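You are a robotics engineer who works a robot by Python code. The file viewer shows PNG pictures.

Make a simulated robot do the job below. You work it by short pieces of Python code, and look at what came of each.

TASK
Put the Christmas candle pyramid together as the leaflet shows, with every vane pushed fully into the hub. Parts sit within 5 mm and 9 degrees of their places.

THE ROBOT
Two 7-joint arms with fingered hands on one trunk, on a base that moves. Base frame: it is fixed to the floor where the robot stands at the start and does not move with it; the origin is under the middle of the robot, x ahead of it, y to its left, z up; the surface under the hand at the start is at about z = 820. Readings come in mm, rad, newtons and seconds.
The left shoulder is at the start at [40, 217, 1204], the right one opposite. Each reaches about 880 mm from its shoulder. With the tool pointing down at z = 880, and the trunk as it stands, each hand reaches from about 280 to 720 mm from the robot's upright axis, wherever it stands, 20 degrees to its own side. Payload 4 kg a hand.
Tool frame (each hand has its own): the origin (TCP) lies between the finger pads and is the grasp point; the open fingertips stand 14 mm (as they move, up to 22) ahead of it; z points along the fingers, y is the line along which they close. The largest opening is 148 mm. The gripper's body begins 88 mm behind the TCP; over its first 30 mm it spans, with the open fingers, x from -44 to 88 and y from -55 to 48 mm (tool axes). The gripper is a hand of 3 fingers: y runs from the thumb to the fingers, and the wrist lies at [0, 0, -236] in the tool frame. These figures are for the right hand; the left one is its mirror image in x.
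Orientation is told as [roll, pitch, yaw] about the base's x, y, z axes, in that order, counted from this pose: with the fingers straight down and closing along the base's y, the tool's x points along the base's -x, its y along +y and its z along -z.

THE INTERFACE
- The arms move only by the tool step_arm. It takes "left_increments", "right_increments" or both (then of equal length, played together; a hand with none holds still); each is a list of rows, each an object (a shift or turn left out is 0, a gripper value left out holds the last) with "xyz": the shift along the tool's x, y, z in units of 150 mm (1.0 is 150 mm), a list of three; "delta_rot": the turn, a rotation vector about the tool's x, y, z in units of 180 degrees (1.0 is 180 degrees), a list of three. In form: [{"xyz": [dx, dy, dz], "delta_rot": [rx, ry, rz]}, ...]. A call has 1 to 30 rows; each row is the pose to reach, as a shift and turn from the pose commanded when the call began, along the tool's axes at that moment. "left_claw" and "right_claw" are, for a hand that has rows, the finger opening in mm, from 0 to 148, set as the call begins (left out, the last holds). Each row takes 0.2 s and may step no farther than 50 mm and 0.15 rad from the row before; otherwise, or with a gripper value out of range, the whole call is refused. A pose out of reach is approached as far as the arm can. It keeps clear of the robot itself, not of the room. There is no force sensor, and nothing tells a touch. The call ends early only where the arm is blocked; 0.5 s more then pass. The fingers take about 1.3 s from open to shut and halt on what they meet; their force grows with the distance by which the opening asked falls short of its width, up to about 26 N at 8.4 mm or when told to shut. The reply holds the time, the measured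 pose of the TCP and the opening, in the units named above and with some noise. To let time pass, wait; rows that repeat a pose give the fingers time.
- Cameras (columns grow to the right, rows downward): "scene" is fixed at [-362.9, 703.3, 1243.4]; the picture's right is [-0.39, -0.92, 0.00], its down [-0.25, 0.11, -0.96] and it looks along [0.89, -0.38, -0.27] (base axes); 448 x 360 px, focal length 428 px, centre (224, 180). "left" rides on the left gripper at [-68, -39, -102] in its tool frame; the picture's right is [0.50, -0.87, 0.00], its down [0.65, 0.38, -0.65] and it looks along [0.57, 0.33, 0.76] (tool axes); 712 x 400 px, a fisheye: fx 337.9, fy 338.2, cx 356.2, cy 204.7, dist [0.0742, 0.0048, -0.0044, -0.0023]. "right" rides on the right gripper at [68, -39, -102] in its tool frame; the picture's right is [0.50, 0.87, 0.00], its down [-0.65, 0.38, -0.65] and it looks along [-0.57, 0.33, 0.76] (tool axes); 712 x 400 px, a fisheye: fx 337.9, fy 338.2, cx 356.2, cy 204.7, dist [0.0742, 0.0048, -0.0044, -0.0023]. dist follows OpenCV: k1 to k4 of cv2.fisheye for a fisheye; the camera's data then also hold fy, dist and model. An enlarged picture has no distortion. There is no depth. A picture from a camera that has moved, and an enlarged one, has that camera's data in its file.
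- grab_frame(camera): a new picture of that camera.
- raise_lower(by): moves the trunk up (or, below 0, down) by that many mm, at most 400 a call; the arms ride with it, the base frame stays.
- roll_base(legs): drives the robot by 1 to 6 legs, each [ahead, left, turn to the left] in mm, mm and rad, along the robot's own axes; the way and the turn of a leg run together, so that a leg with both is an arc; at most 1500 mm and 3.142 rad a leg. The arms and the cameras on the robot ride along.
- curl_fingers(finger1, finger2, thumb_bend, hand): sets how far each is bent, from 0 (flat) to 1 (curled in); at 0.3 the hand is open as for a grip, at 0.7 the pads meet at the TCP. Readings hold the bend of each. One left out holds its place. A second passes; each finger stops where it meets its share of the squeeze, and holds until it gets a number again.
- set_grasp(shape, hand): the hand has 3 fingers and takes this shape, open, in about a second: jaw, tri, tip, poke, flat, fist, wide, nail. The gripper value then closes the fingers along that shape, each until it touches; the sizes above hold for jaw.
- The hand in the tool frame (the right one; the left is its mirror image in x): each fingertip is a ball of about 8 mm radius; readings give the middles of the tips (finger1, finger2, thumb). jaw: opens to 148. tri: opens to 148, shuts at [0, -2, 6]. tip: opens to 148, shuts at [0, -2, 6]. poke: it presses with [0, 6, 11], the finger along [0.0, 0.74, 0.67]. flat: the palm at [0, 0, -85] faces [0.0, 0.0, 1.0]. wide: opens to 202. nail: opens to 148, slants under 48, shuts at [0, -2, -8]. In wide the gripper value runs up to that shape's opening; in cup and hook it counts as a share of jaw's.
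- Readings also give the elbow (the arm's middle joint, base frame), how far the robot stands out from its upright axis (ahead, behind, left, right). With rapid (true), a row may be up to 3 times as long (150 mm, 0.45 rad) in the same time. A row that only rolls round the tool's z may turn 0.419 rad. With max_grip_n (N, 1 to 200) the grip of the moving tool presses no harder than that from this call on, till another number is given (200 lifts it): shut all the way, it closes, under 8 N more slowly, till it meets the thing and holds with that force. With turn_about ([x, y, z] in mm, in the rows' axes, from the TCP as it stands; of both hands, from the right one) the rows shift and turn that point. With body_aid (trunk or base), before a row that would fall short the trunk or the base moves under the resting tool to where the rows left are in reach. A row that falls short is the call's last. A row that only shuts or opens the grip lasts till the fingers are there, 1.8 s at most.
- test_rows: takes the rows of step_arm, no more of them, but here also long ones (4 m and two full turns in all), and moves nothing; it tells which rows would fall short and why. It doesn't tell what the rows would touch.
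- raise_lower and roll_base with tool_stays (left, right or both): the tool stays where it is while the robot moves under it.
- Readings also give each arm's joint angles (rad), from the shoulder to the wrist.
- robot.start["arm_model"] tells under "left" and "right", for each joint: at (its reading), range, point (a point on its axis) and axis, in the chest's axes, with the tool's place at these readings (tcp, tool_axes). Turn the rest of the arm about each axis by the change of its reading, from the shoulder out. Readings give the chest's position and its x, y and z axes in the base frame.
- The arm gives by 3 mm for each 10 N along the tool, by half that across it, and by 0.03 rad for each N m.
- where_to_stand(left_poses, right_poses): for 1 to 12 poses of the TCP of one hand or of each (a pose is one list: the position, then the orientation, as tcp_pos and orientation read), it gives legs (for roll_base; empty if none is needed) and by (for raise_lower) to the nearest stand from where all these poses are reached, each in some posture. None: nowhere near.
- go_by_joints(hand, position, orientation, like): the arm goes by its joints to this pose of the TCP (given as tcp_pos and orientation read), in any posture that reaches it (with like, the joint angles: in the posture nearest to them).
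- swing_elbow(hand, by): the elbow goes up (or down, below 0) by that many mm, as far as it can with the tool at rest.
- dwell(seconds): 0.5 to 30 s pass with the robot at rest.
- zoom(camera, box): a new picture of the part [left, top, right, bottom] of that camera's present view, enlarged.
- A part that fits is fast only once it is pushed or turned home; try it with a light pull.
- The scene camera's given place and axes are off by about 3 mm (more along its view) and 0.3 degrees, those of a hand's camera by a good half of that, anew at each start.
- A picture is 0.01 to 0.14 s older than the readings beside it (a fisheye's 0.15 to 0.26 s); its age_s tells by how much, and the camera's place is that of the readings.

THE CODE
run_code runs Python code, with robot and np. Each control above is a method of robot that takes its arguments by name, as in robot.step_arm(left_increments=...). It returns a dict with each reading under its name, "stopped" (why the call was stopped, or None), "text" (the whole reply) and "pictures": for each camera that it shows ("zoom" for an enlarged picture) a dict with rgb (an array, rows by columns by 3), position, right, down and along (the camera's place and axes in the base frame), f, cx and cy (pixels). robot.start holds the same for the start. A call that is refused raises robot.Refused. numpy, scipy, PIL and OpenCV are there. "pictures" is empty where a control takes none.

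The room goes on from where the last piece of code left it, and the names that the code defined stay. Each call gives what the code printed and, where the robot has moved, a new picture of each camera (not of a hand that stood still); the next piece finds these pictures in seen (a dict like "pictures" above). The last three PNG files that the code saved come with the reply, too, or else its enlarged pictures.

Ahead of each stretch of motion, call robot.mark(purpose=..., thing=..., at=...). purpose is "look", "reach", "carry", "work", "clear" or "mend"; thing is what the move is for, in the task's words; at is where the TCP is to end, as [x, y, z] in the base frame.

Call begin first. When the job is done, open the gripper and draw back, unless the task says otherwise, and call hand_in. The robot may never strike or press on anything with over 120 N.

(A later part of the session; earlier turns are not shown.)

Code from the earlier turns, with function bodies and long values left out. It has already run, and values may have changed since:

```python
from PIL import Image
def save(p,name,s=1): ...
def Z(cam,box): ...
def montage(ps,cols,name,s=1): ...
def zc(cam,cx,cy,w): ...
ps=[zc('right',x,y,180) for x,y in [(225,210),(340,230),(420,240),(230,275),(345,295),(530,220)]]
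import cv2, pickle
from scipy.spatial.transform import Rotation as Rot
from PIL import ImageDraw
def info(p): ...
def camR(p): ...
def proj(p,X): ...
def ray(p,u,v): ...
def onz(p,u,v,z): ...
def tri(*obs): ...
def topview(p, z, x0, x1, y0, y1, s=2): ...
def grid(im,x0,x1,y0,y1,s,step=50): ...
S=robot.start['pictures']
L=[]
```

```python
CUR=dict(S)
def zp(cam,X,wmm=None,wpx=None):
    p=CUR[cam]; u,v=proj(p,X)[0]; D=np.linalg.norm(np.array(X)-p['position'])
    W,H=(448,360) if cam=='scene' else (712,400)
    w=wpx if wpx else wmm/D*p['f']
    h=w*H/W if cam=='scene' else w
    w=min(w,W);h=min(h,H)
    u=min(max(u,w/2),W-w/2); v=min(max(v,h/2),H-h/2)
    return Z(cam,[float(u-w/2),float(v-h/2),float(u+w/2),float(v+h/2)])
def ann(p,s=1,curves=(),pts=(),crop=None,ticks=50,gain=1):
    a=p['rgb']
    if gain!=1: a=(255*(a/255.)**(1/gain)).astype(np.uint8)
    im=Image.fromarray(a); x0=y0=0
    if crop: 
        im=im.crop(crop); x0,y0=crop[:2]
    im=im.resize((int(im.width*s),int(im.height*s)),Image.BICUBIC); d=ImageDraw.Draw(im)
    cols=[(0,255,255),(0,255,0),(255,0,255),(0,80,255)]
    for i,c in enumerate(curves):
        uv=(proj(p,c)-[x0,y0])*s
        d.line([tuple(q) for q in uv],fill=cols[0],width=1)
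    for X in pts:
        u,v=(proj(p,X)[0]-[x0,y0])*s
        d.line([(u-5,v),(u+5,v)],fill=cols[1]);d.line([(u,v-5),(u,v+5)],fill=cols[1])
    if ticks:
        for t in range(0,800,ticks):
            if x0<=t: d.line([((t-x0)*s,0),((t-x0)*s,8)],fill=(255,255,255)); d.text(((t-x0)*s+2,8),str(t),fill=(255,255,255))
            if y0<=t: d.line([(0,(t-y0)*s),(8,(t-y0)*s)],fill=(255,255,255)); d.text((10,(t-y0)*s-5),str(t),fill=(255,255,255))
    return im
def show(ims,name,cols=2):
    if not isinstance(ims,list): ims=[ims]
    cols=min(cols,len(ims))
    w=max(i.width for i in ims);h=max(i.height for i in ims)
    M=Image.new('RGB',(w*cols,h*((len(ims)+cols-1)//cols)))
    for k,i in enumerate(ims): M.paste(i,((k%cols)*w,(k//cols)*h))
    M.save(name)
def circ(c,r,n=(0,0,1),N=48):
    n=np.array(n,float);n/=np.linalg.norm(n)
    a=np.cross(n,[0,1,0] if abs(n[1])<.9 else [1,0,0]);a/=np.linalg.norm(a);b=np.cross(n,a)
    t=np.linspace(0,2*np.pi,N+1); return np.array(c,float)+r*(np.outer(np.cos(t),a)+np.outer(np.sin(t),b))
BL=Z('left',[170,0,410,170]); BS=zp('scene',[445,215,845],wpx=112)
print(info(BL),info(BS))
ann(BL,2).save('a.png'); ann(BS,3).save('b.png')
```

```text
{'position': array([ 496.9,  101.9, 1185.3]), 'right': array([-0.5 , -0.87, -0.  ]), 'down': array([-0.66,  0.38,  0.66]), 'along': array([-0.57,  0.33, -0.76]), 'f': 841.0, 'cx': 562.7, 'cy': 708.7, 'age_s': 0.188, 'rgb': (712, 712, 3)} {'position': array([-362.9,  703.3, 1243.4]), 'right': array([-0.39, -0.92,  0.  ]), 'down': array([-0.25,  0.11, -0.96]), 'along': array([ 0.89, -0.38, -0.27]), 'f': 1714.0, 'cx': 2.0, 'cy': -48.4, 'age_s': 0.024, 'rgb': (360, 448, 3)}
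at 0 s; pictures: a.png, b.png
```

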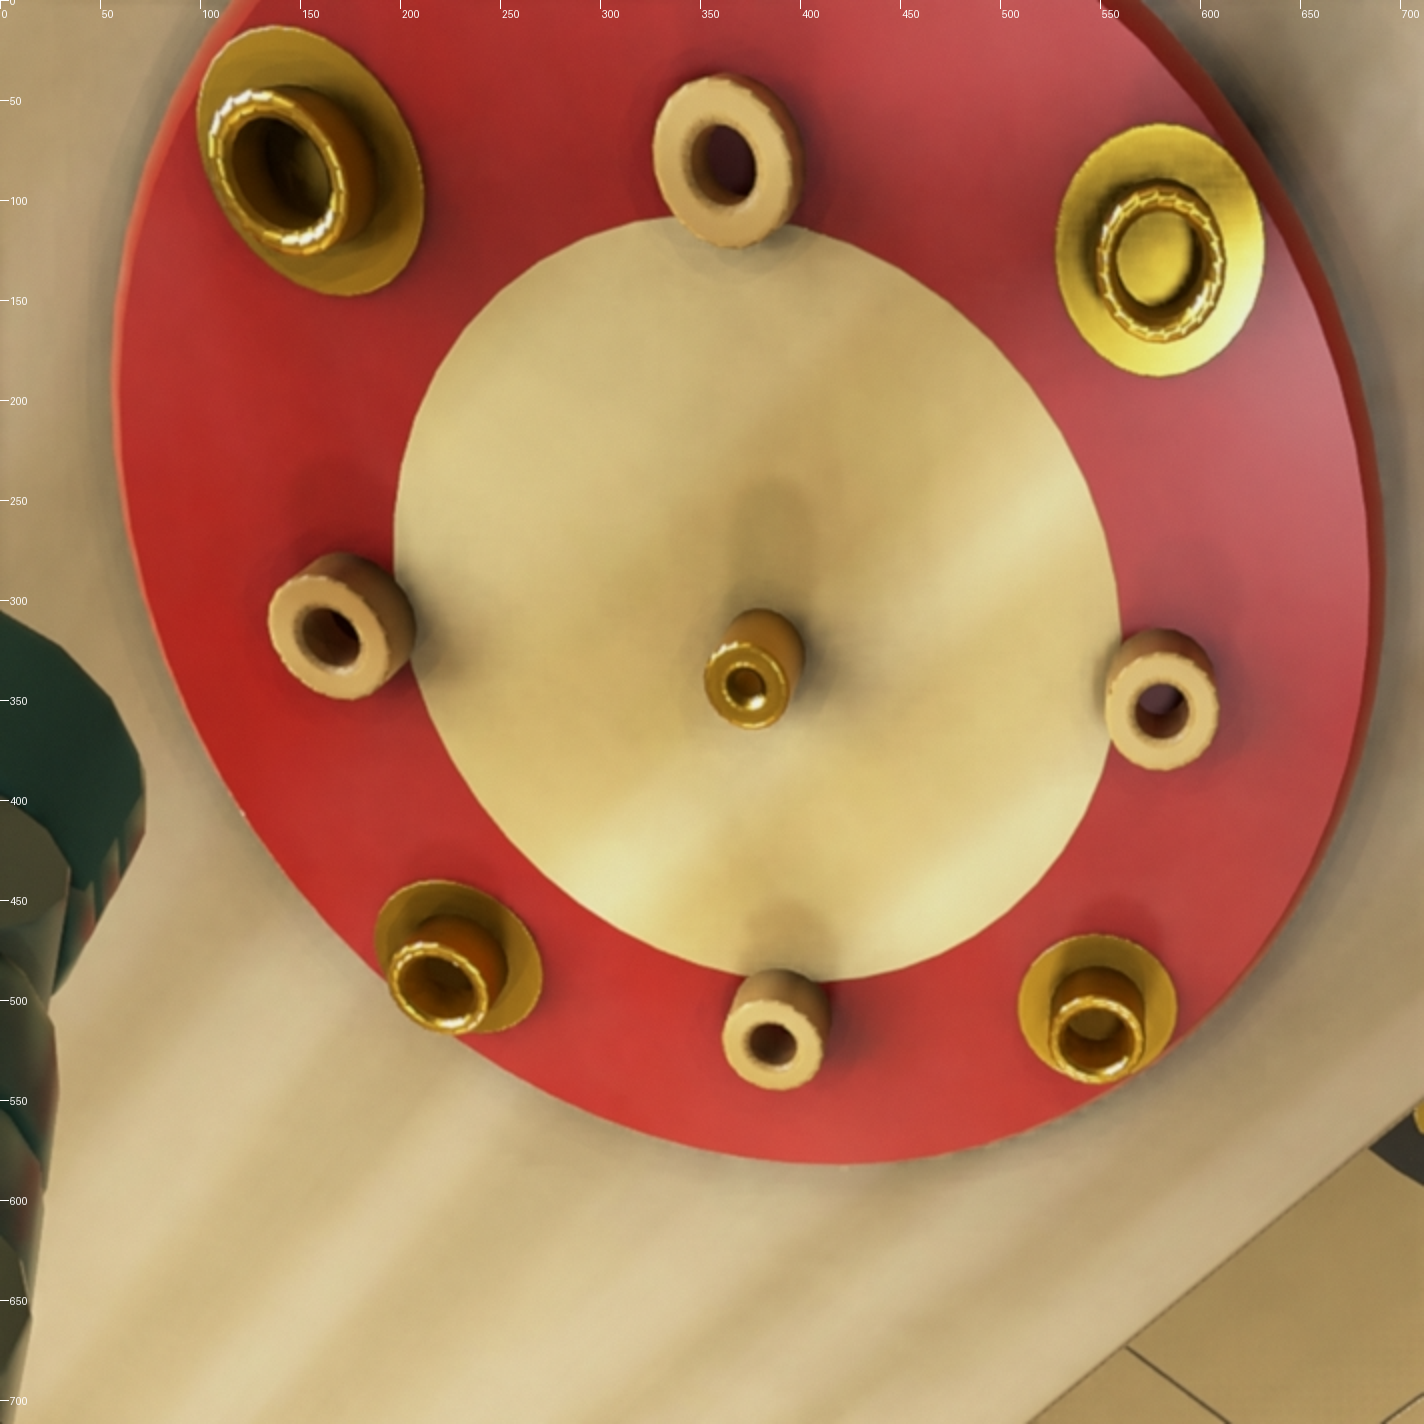

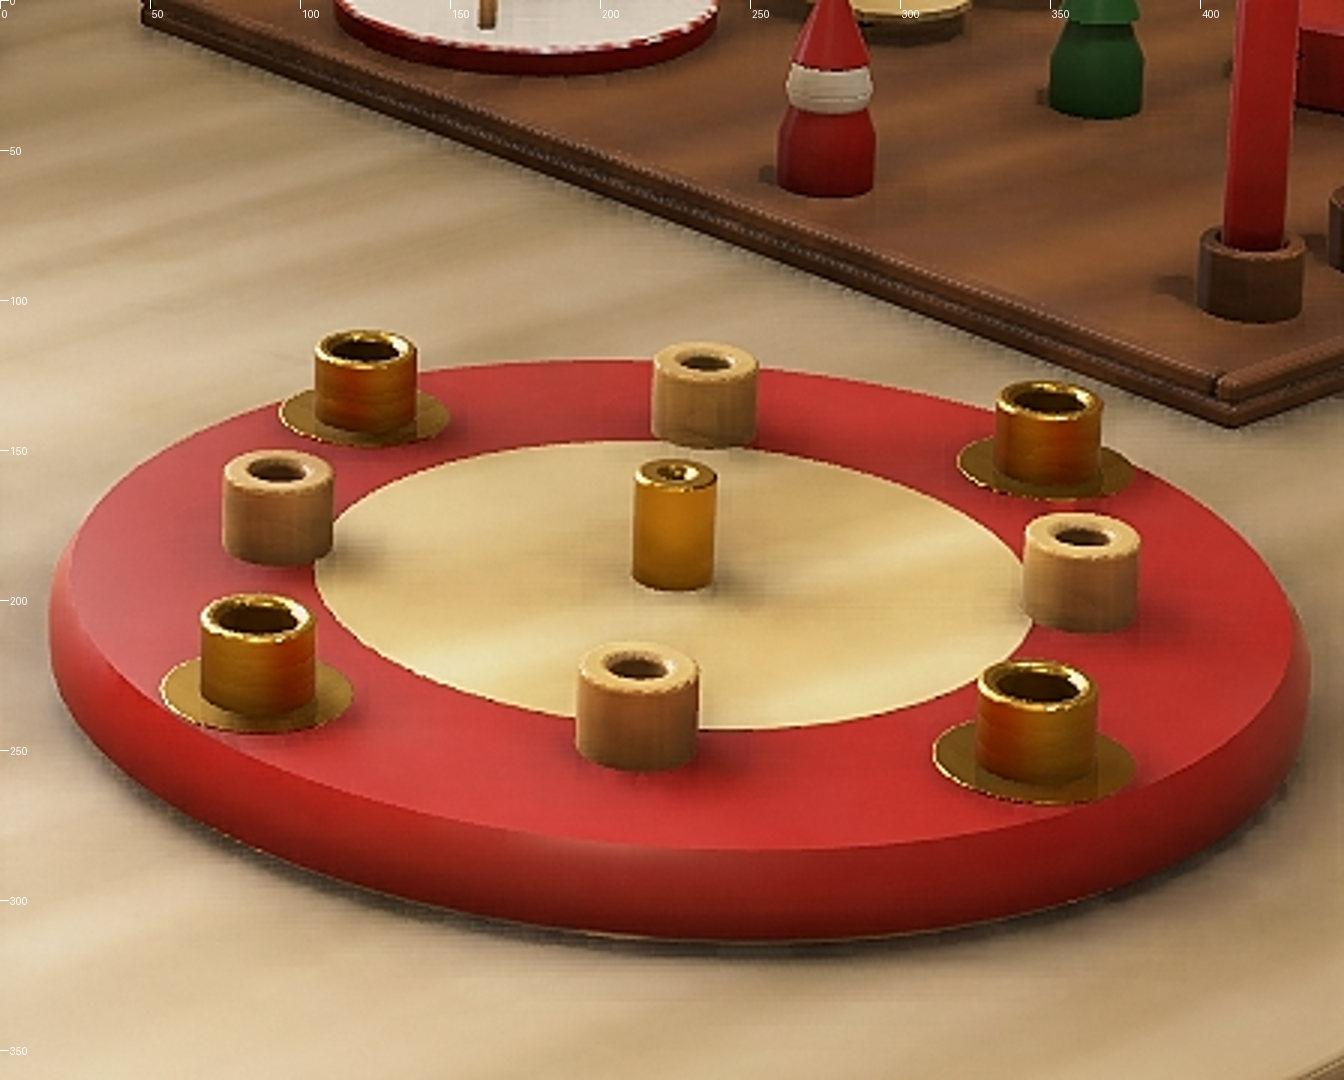

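```python
lp=dict(c=(746,685),w0=(722,162),w1=(328,636),w2=(772,1044),w3=(1162,711),b0=(278,171),b1=(438,987),b2=(1097,1041),b3=(1161,265))
sp=dict(c=(675,474),w0=(706,360),w1=(278,469),w2=(638,666),w3=(1082,535),b0=(365,348),b1=(258,616),b2=(1037,684),b3=(1049,400))
B0={}
for k in lp:
    X,e=tri((BL,lp[k][0]/2,lp[k][1]/2),(BS,sp[k][0]/3,sp[k][1]/3)); B0[k]=X
    d=X-B0['c']; print(k,X,e,np.hypot(*d[:2]).round(1),np.degrees(np.arctan2(d[1],d[0])).round(1))
TR1=Z('right',[150,140,330,320]); TR2=Z('right',[290,160,470,340])
TS1=zc('scene',268,194,75);TS2=zc('scene',320,194,75);TS3=zc('scene',372,187,75)
ann(TR1,2).save('a.png'); ann(TR2,2).save('b.png')
```

```text
c [443.9  214.96 859.11] [0.49 0.49] 0.0 0.0
w0 [507.95 170.05 853.35] [0.23 0.23] 78.2 -35.0
w1 [488.77 278.99 853.48] [0.52 0.52] 78.2 55.0
w2 [380.13 259.64 853.12] [0.6 0.6] 77.9 145.0
w3 [399.35 150.84 853.08] [0.42 0.42] 78.1 -124.8
b0 [542.45 232.31 853.14] [0.45 0.45] 100.1 10.0
b1 [426.63 313.38 853.19] [0.71 0.71] 99.9 100.0
b2 [345.33 197.47 853.14] [0.65 0.65] 100.1 -169.9
b3 [461.35 116.33 852.98] [0.26 0.26] 100.2 -80.0
at 0 s; pictures: a.png, b.png
```

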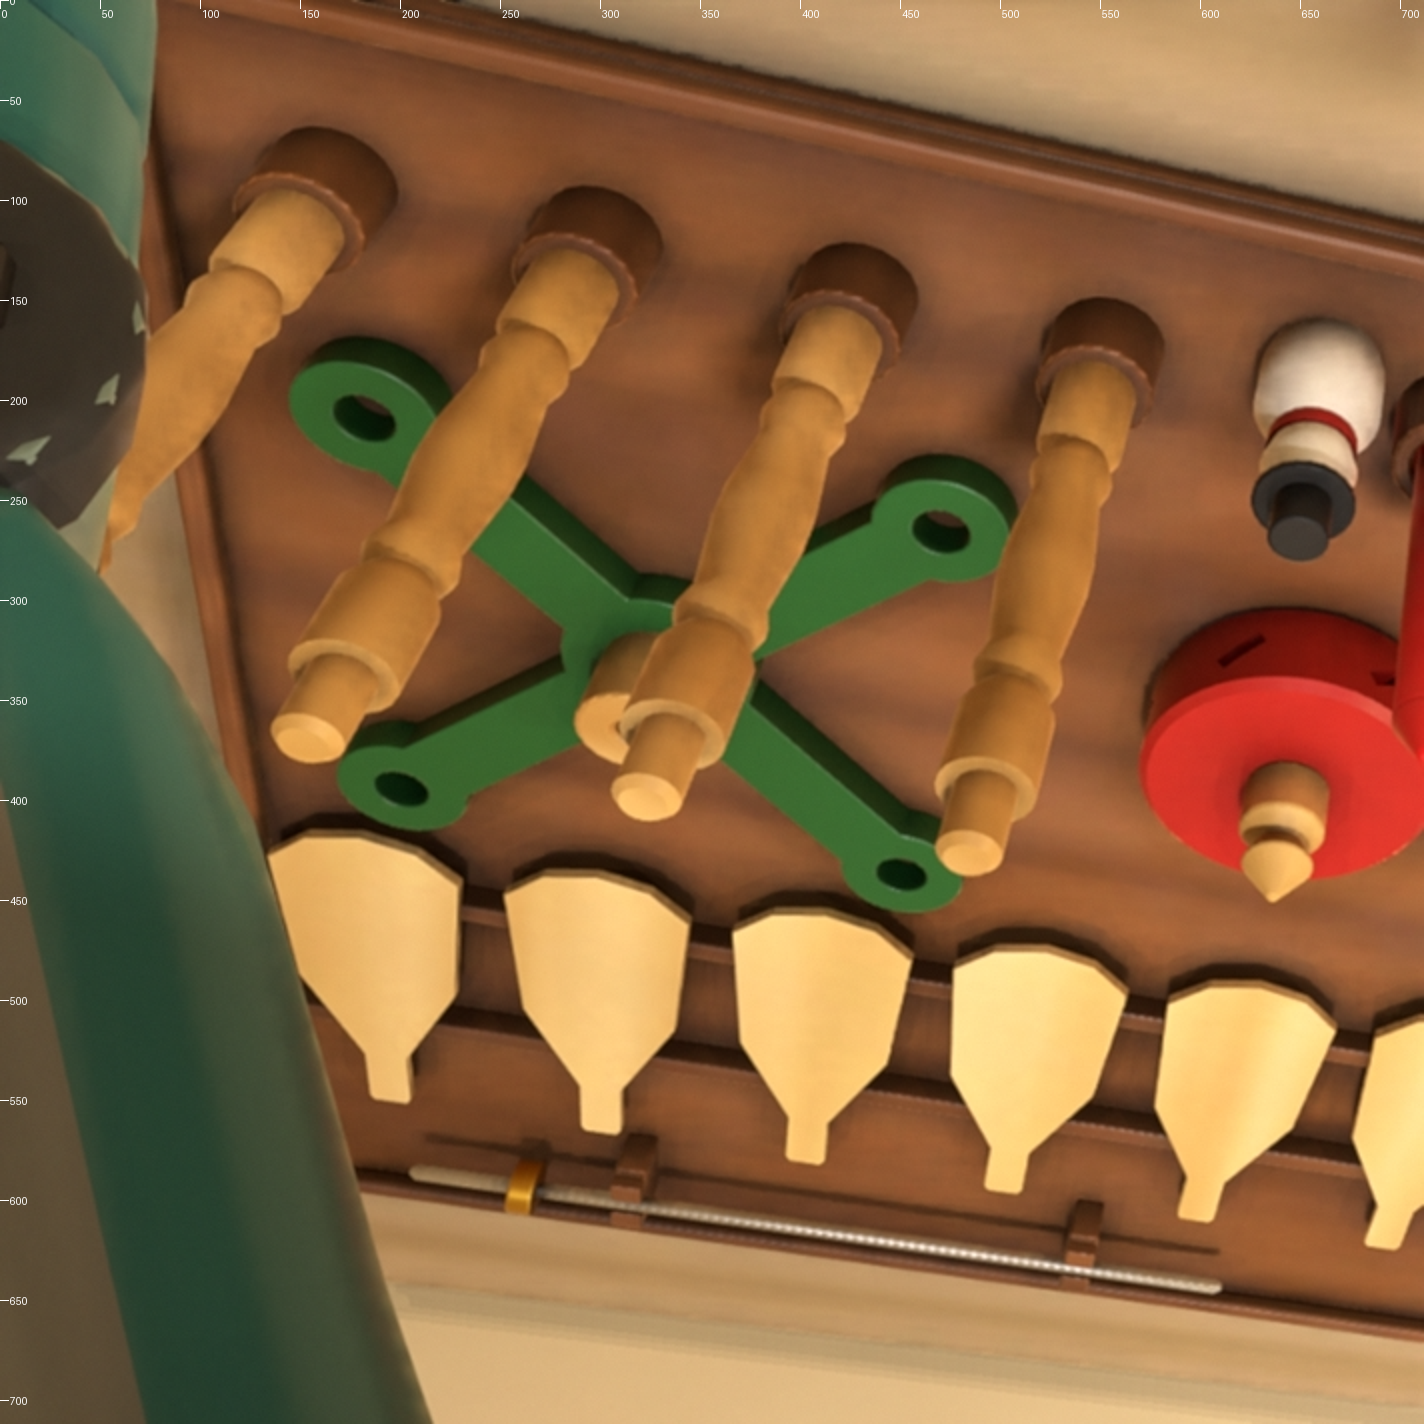

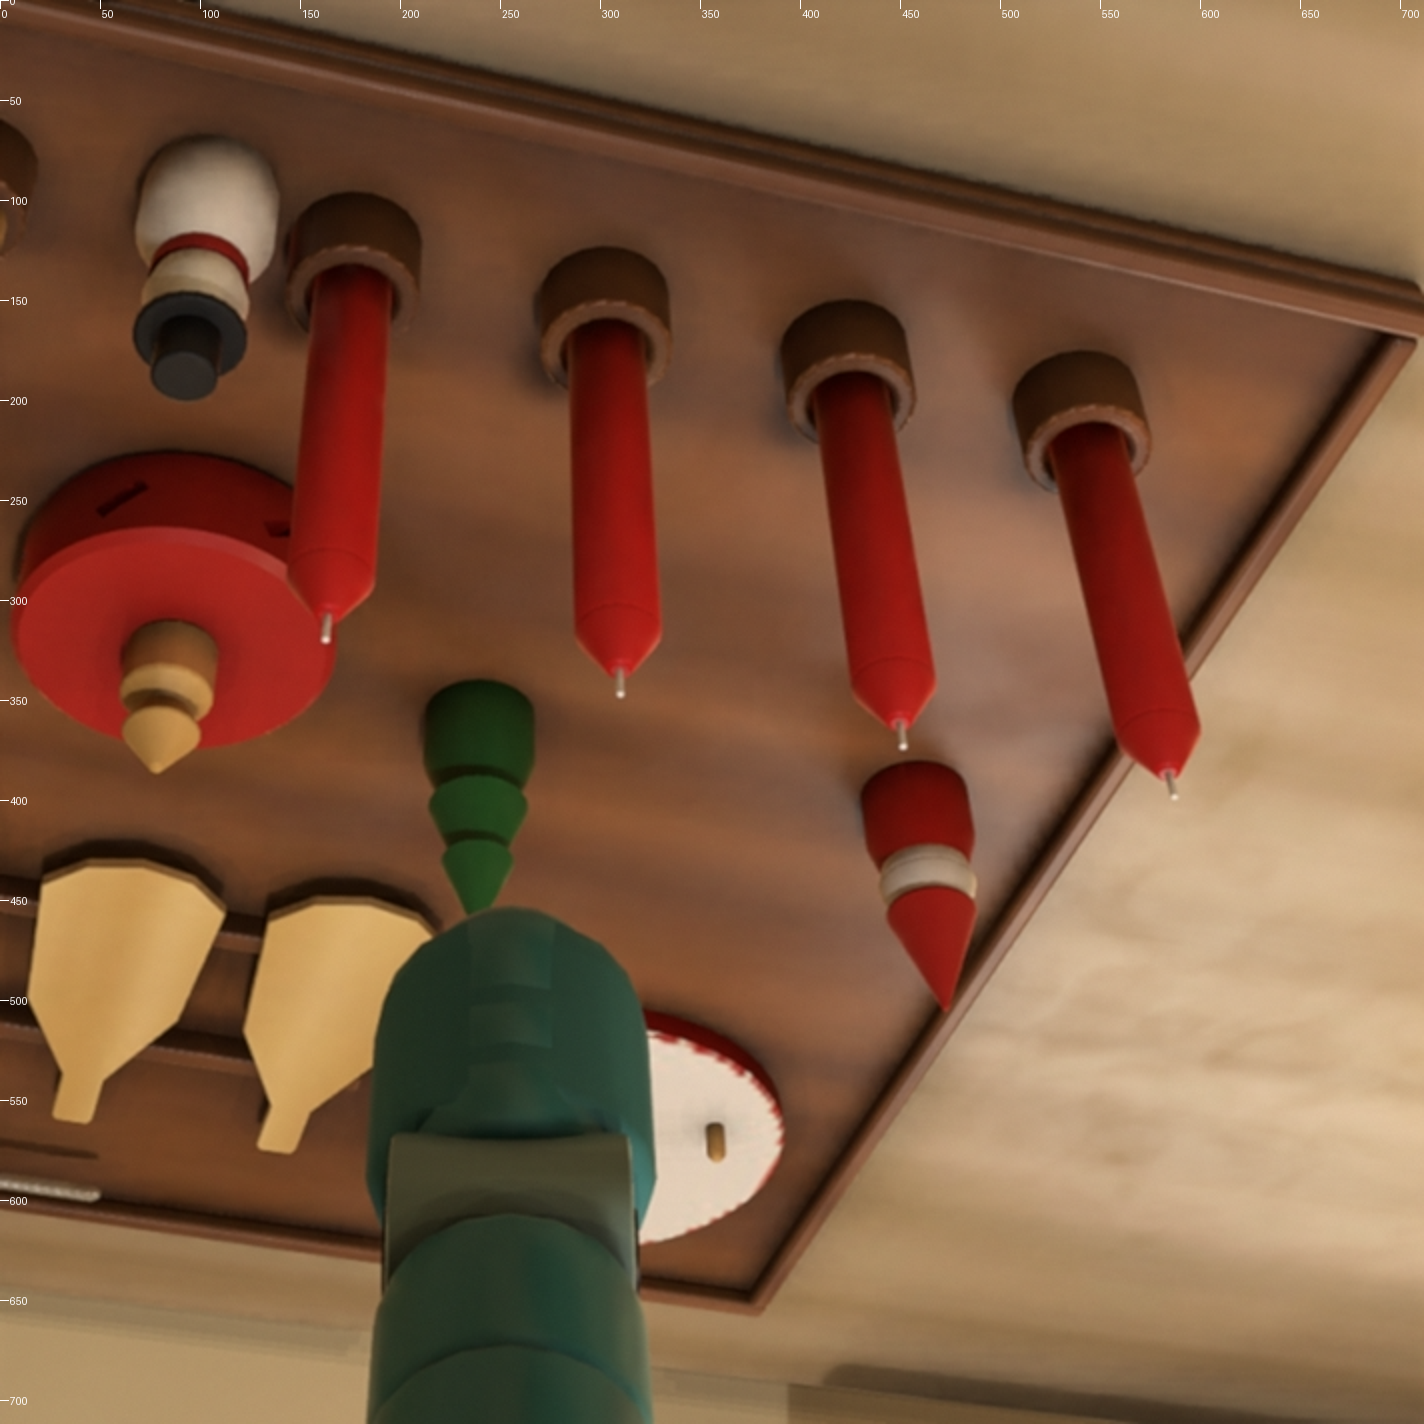

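```python
ann(TS1,3).save('a.png'); ann(TS2,3).save('b.png'); ann(TS3,3).save('c.png')
```

```text
at 0 s; pictures: a.png, b.png, c.png
```

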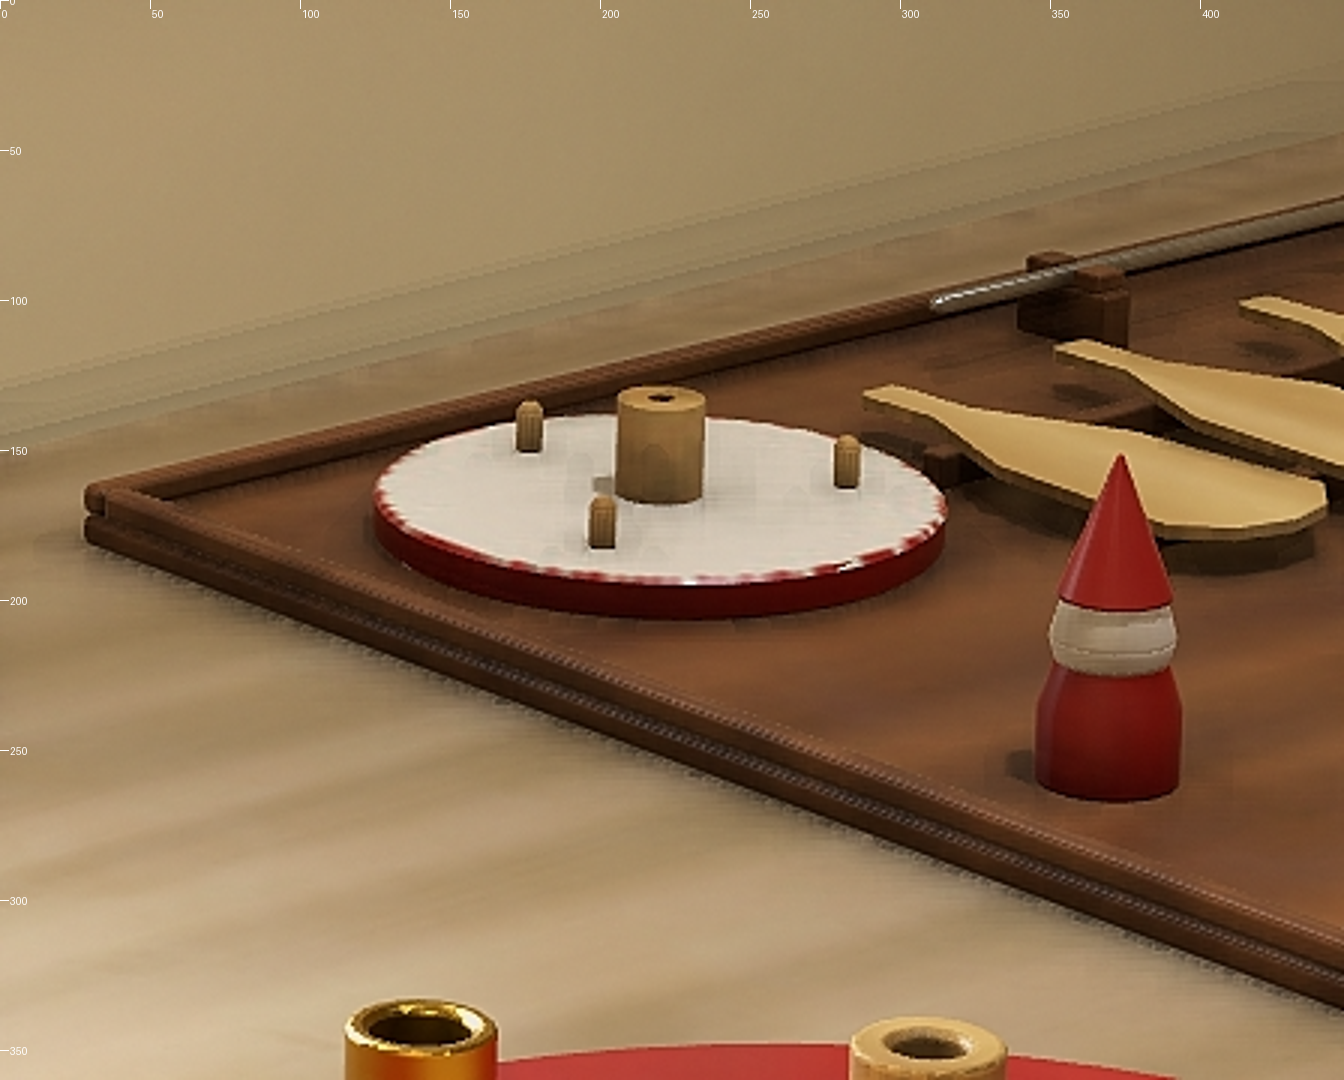

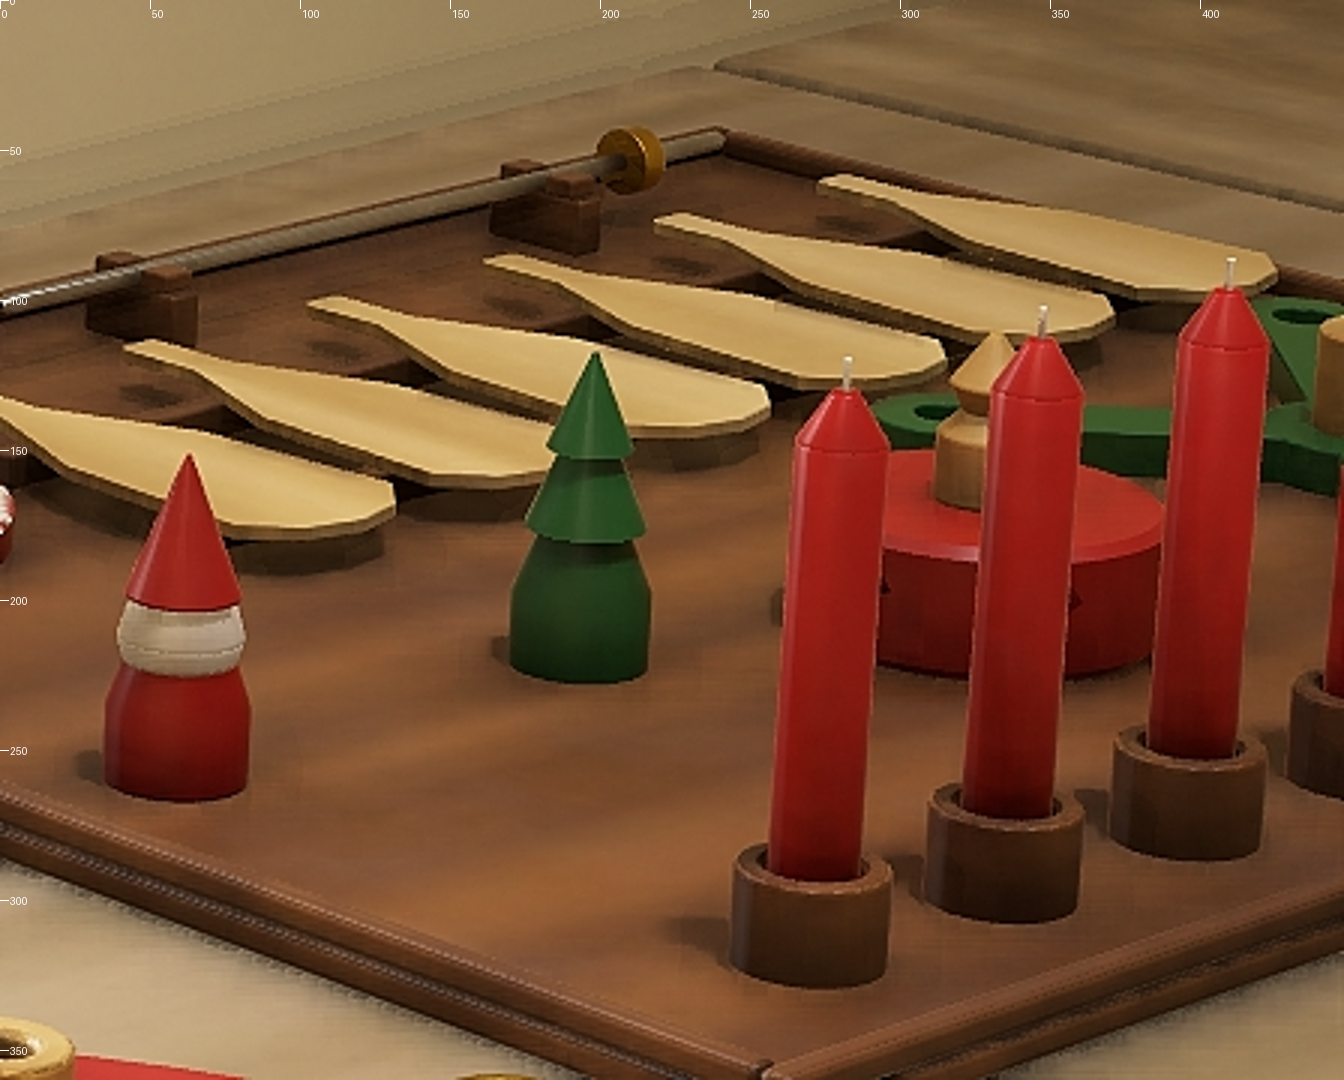

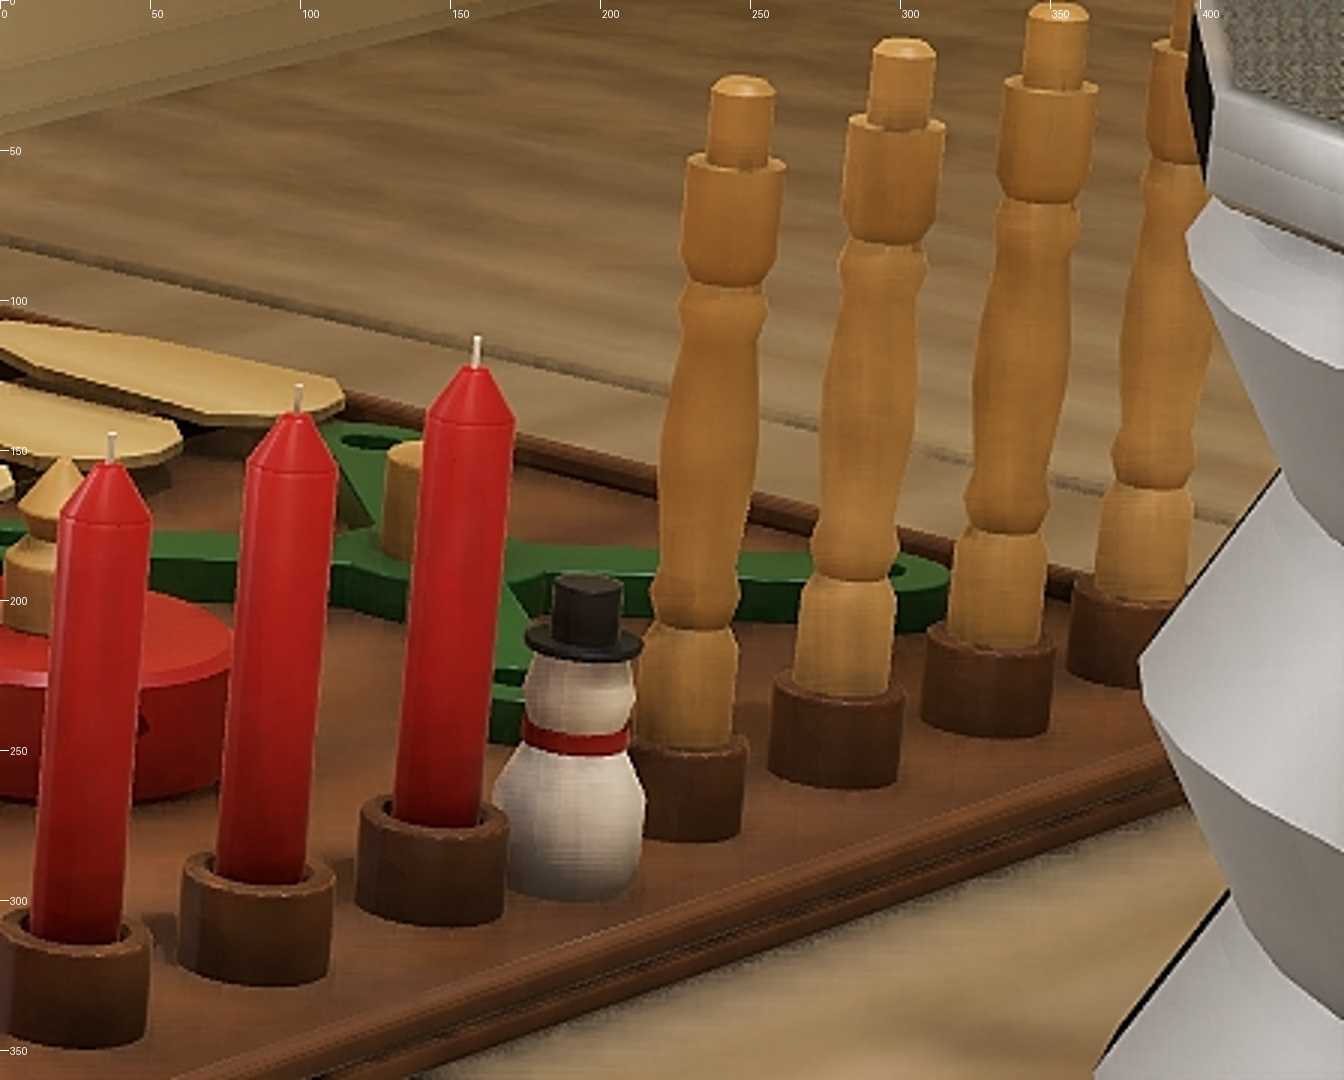

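```python
def o(p,u,v,s): return (p,u/s,v/s)
OBS={
'cand0':[o(TR2,1174,796,2),o(TS2,848,358,3)],
'cand1':[o(TR2,903,746,2),o(TS2,1043,308,3)],
'cand2':[o(TR2,620,694,2),o(TS2,1231,260,3)],
'cand3':[o(TR2,326,639,2),o(TS3,477,338,3)],
'santa':[o(TR2,947,1012,2),o(TS2,189,452,3)],
'snow':[o(TR2,184,376,2),o(TS3,589,581,3)],
'hub':[o(TR2,156,773,2),o(TS2,998,330,3)],
'post0':[o(TR1,969,855,2),o(TS3,743,80,3)],
'post1':[o(TR1,646,800,2),o(TS3,904,44,3)],
'post2':[o(TR1,307,741,2),o(TS3,1059,7,3)],
'shaftTop':[o(TR1,1222,1289,2),o(TS1,928,305,3)],
'shaftBot':[o(TR1,409,1172,2),o(TS2,727,138,3)],
'collar':[o(TR1,524,1186,2),o(TS2,631,159,3)],
'pegA':[o(TR2,717,1159,2),o(TS1,602,497,3)],
'x_far_l':[o(TR1,901,875,2),o(TS2,938,411,3)],
'x_far_r':[o(TR1,401,789,2),o(TS3,373,441,3)],
'v5tab':[o(TR1,389,1101,2),o(TS2,830,177,3)],
'v4tab':[o(TR1,601,1133,2),o(TS2,667,215,3)],
'v3tab':[o(TR1,805,1163,2),o(TS2,497,257,3)],
'v2tab':[o(TR1,1003,1192,2),o(TS2,321,299,3)],
'v1tab':[o(TR1,1196,1220,2),o(TS2,139,342,3)],
'v0tab':[o(TR2,276,1152,2),o(TS1,878,388,3)],
'traycorner':[o(TR2,762,1312,2),o(TS1,86,487,3)],
}
P0={}
for k,ob in OBS.items():
    X,e=tri(*ob);P0[k]=X; print(k,X,e)
print(np.linalg.norm(P0['shaftTop']-P0['shaftBot']),np.linalg.norm(P0['collar']-P0['shaftBot']))
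```

```text
cand0 [553.13  -1.87 922.9 ] [0.79 0.79]
cand1 [564.8  -47.14 922.85] [0.88 0.88]
cand2 [576.34 -92.59 922.91] [1.04 1.04]
cand3 [ 587.81 -137.8   923.08] [0.98 0.98]
santa [665.37  42.34 882.35] [0.84 0.84]
snow [ 588.33 -166.11  878.37] [1.04 1.04]
hub [ 678.23 -129.46  880.85] [1.13 1.13]
post0 [ 604.27 -204.1   956.15] [0.53 0.53]
post1 [ 615.76 -249.14  956.1 ] [0.79 0.79]
post2 [ 626.87 -294.06  956.39] [0.83 0.83]
shaftTop [886.21 -54.15 839.86] [0.64 0.64]
shaftBot [ 936.75 -262.14  841.01] [1. 1.]
collar [ 931.29 -234.4   840.02] [0.42 0.42]
pegA [789.8   70.07 842.64] [0.5 0.5]
x_far_l [ 766.91 -188.41  834.74] [0.44 0.44]
x_far_r [ 791.85 -294.75  835.73] [1.06 1.06]
v5tab [ 915.31 -273.2   836.23] [0.72 0.72]
v4tab [ 901.99 -222.72  836.56] [0.74 0.74]
v3tab [ 889.46 -172.68  836.19] [0.81 0.81]
v2tab [ 876.56 -122.61  836.14] [0.76 0.76]
v1tab [863.13 -72.49 836.35] [0.68 0.68]
v0tab [850.84 -22.29 836.19] [0.77 0.77]
traycorner [866.44 135.74 830.49] [0.07 0.07]
214.05084735155765 28.29365171582179
at 0 s; pictures: none, as the robot has not moved
```

```python
def sideview(p,xy,z0,z1,half,s=8,step=10):
    d=np.array(xy[:2])-p['position'][:2]; d/=np.linalg.norm(d); rt=np.array([d[1],-d[0],0])
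    zs=np.arange(z1,z0,-1/s); us=np.arange(-half,half,1/s)
    UU,ZZ=np.meshgrid(us,zs); P=np.array([xy[0],xy[1],0])+np.outer(UU.ravel(),rt); P[:,2]=ZZ.ravel()
    uv=proj(p,P).astype(np.float32)-0.5
    im=Image.fromarray(cv2.remap(p['rgb'],uv[:,0].reshape(UU.shape),uv[:,1].reshape(UU.shape),cv2.INTER_CUBIC)); dr=ImageDraw.Draw(im)
    for z in range(int(np.ceil(z0/5)*5),int(z1)+1,5):
        y=(z1-z)*s; dr.line([(0,y),(im.width if z%step==0 else 15,y)],fill=(0,255,255)); dr.text((2,y),str(z),fill=(255,255,255))
    for u in range(-int(half//5*5),int(half)+1,5):
        x=(u+half)*s; dr.line([(x,0),(x,im.height if u==0 else 15)],fill=(0,255,255)); dr.text((x+2,14),str(u),fill=(255,255,255))
    return im
def hcat(ims,name):
    M=Image.new('RGB',(sum(i.width for i in ims),max(i.height for i in ims)));x=0
    for i in ims: M.paste(i,(x,0)); x+=i.width
    M.save(name)
tree=onz(TS2,596/3,350/3,886); print(tree)
hcat([sideview(TS3,P0['post0'],815,965,18),sideview(TS2,P0['cand0'],815,965,18),sideview(TS2,P0['santa'],815,965,18),sideview(TS3,P0['snow'],815,965,18),sideview(TS2,tree,815,965,18)],'a.png')
plate=onz(TS1,661/3,397/3,851); print(plate)
BS2=zp('scene',B0['c'],wpx=75)
hcat([sideview(TS1,plate,810,890,55),sideview(TS2,P0['hub'],810,890,35)],'b.png')
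hcat([sideview(BS2,B0['c'],815,875,18,12),sideview(BS2,B0['w2'],815,875,18,12),sideview(BS2,B0['b2'],815,875,22,12)],'c.png')
```

```text
[677.03 -45.6  886.  ]
[814.96  44.32 851.  ]
at 0 s; pictures: a.png, b.png, c.png
```

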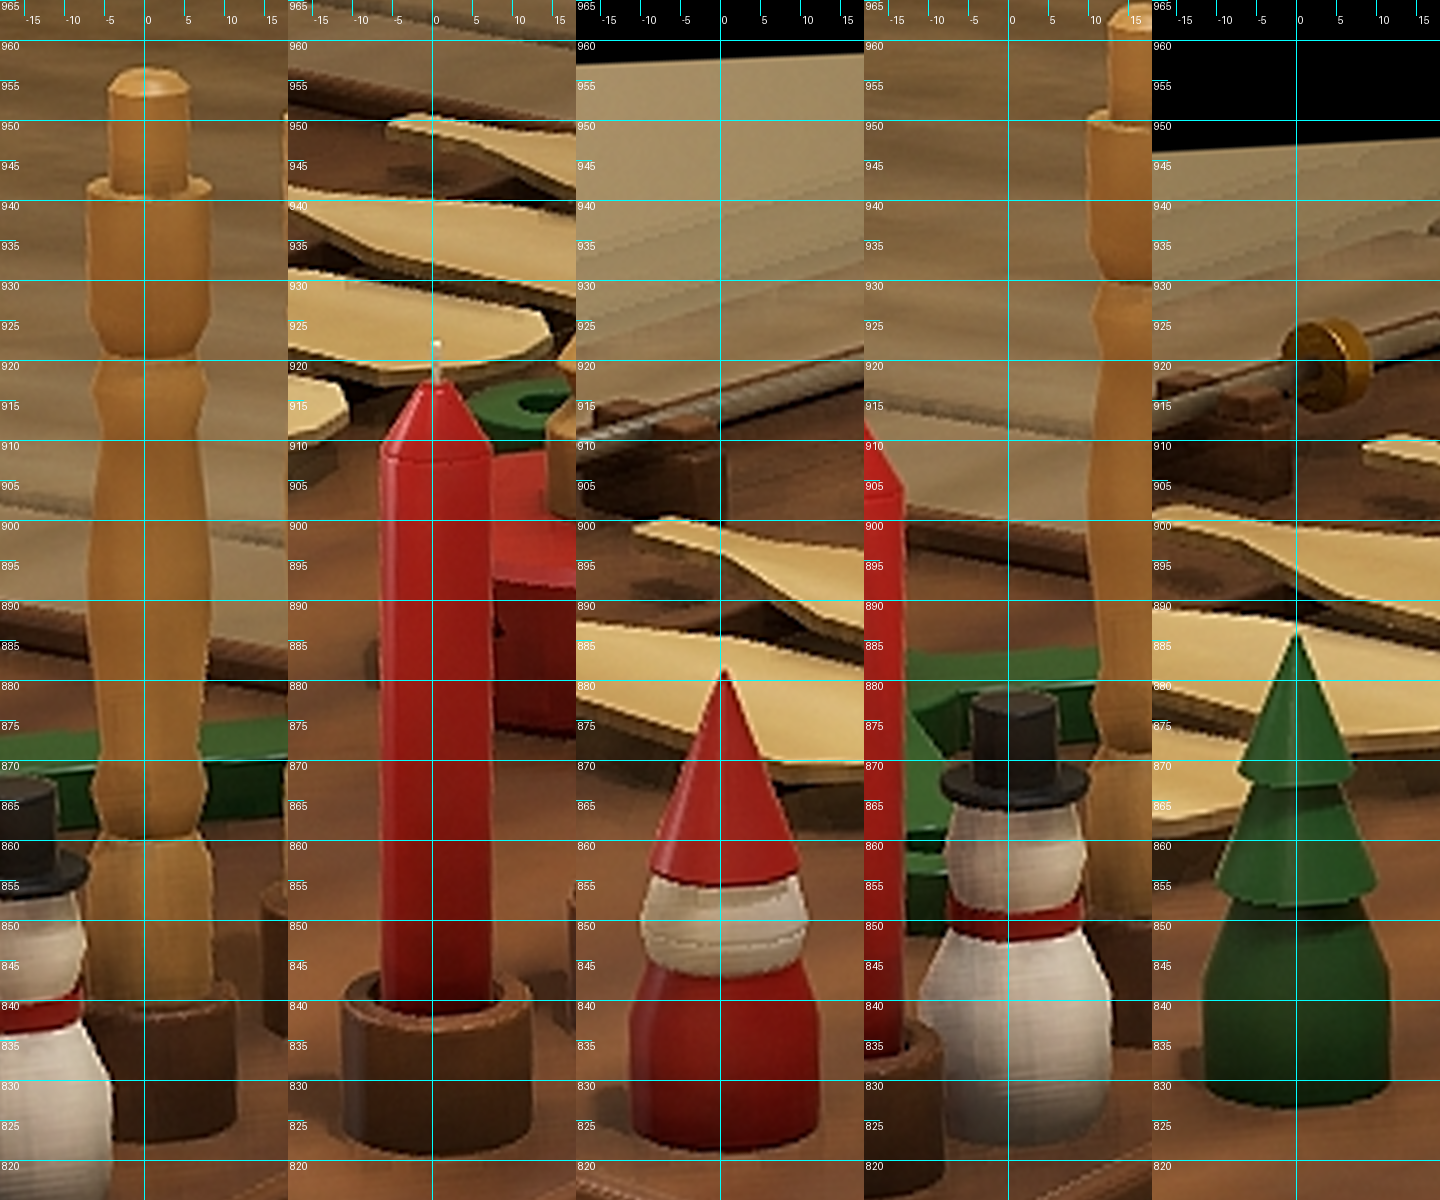

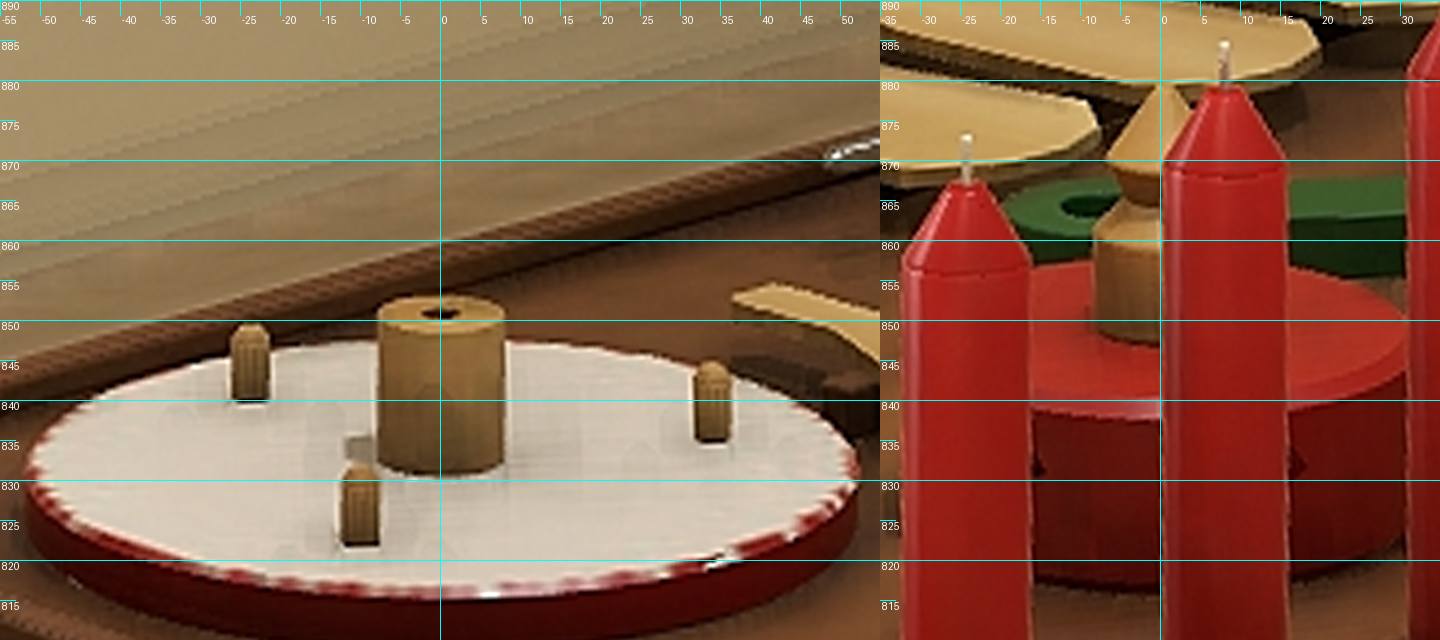

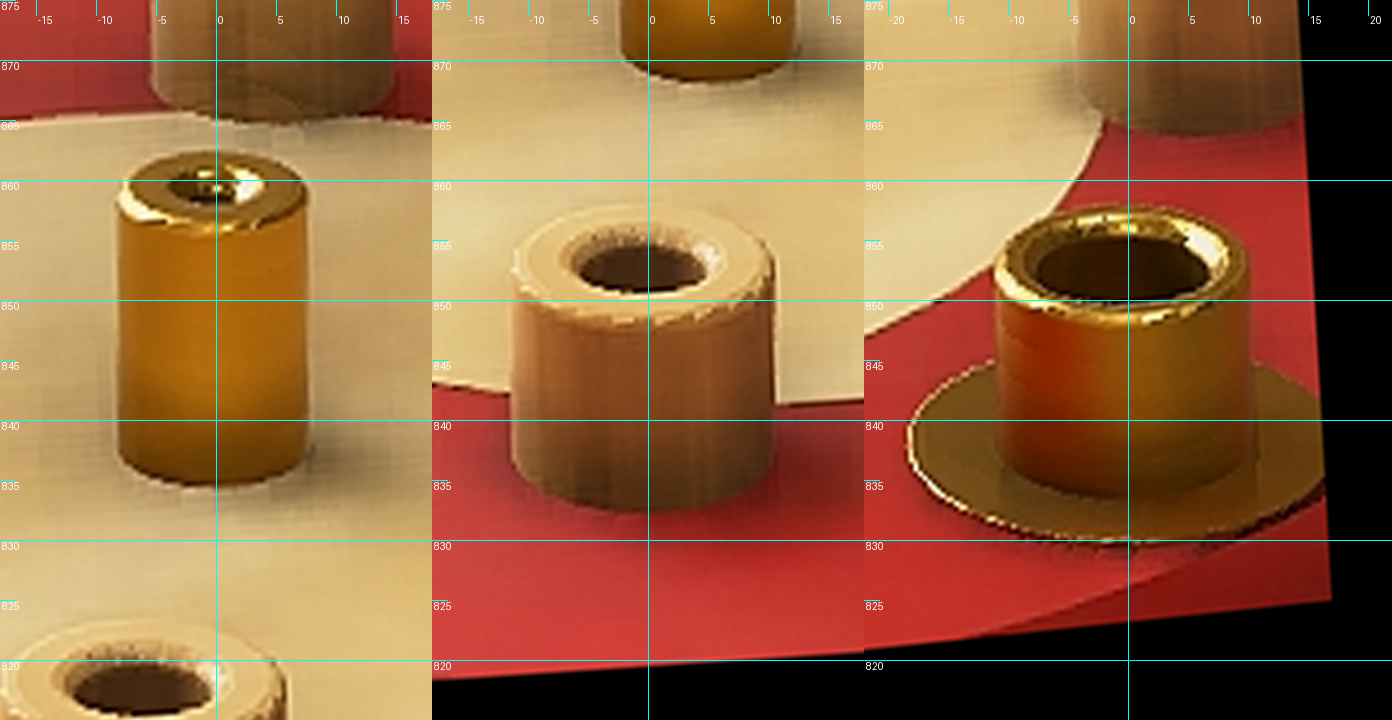

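```python
p1=Z('scene',[224,180,448,360]); p2=Z('left',[330,0,712,382])
ann(p1,2.5,gain=1.5).save('a.png'); ann(p2,1.6,gain=1.5).save('b.png')
yaw=np.radians(14.3)
mid=(P0['shaftTop']+P0['shaftBot'])/2
for tilt in [0,20,30,45]:
    Rw=Rot.from_euler('z',yaw)*Rot.from_euler('y',-np.radians(tilt))*Rot.from_euler('z',np.pi/2)
    e=Rw.as_euler('xyz')
    r=robot.where_to_stand(right_poses=[[*mid.tolist(),*e.tolist()]]); print(tilt,e,r['text'])
```

```text
0 [0.   0.   1.82] legs: None
by: None
20 [-0.35 -0.    1.82] legs: [[75.0, -75.0, 0.0], [0.0, 0.0, 1.047]]
by: -200.0
30 [-0.52  0.    1.82] legs: [[75.0, -75.0, 0.0], [0.0, 0.0, 1.047]]
by: -200.0
45 [-0.79 -0.    1.82] legs: [[75.0, -75.0, 0.0], [0.0, 0.0, 0.524]]
by: -200.0
at 0 s; pictures: scene, a.png, b.png
```

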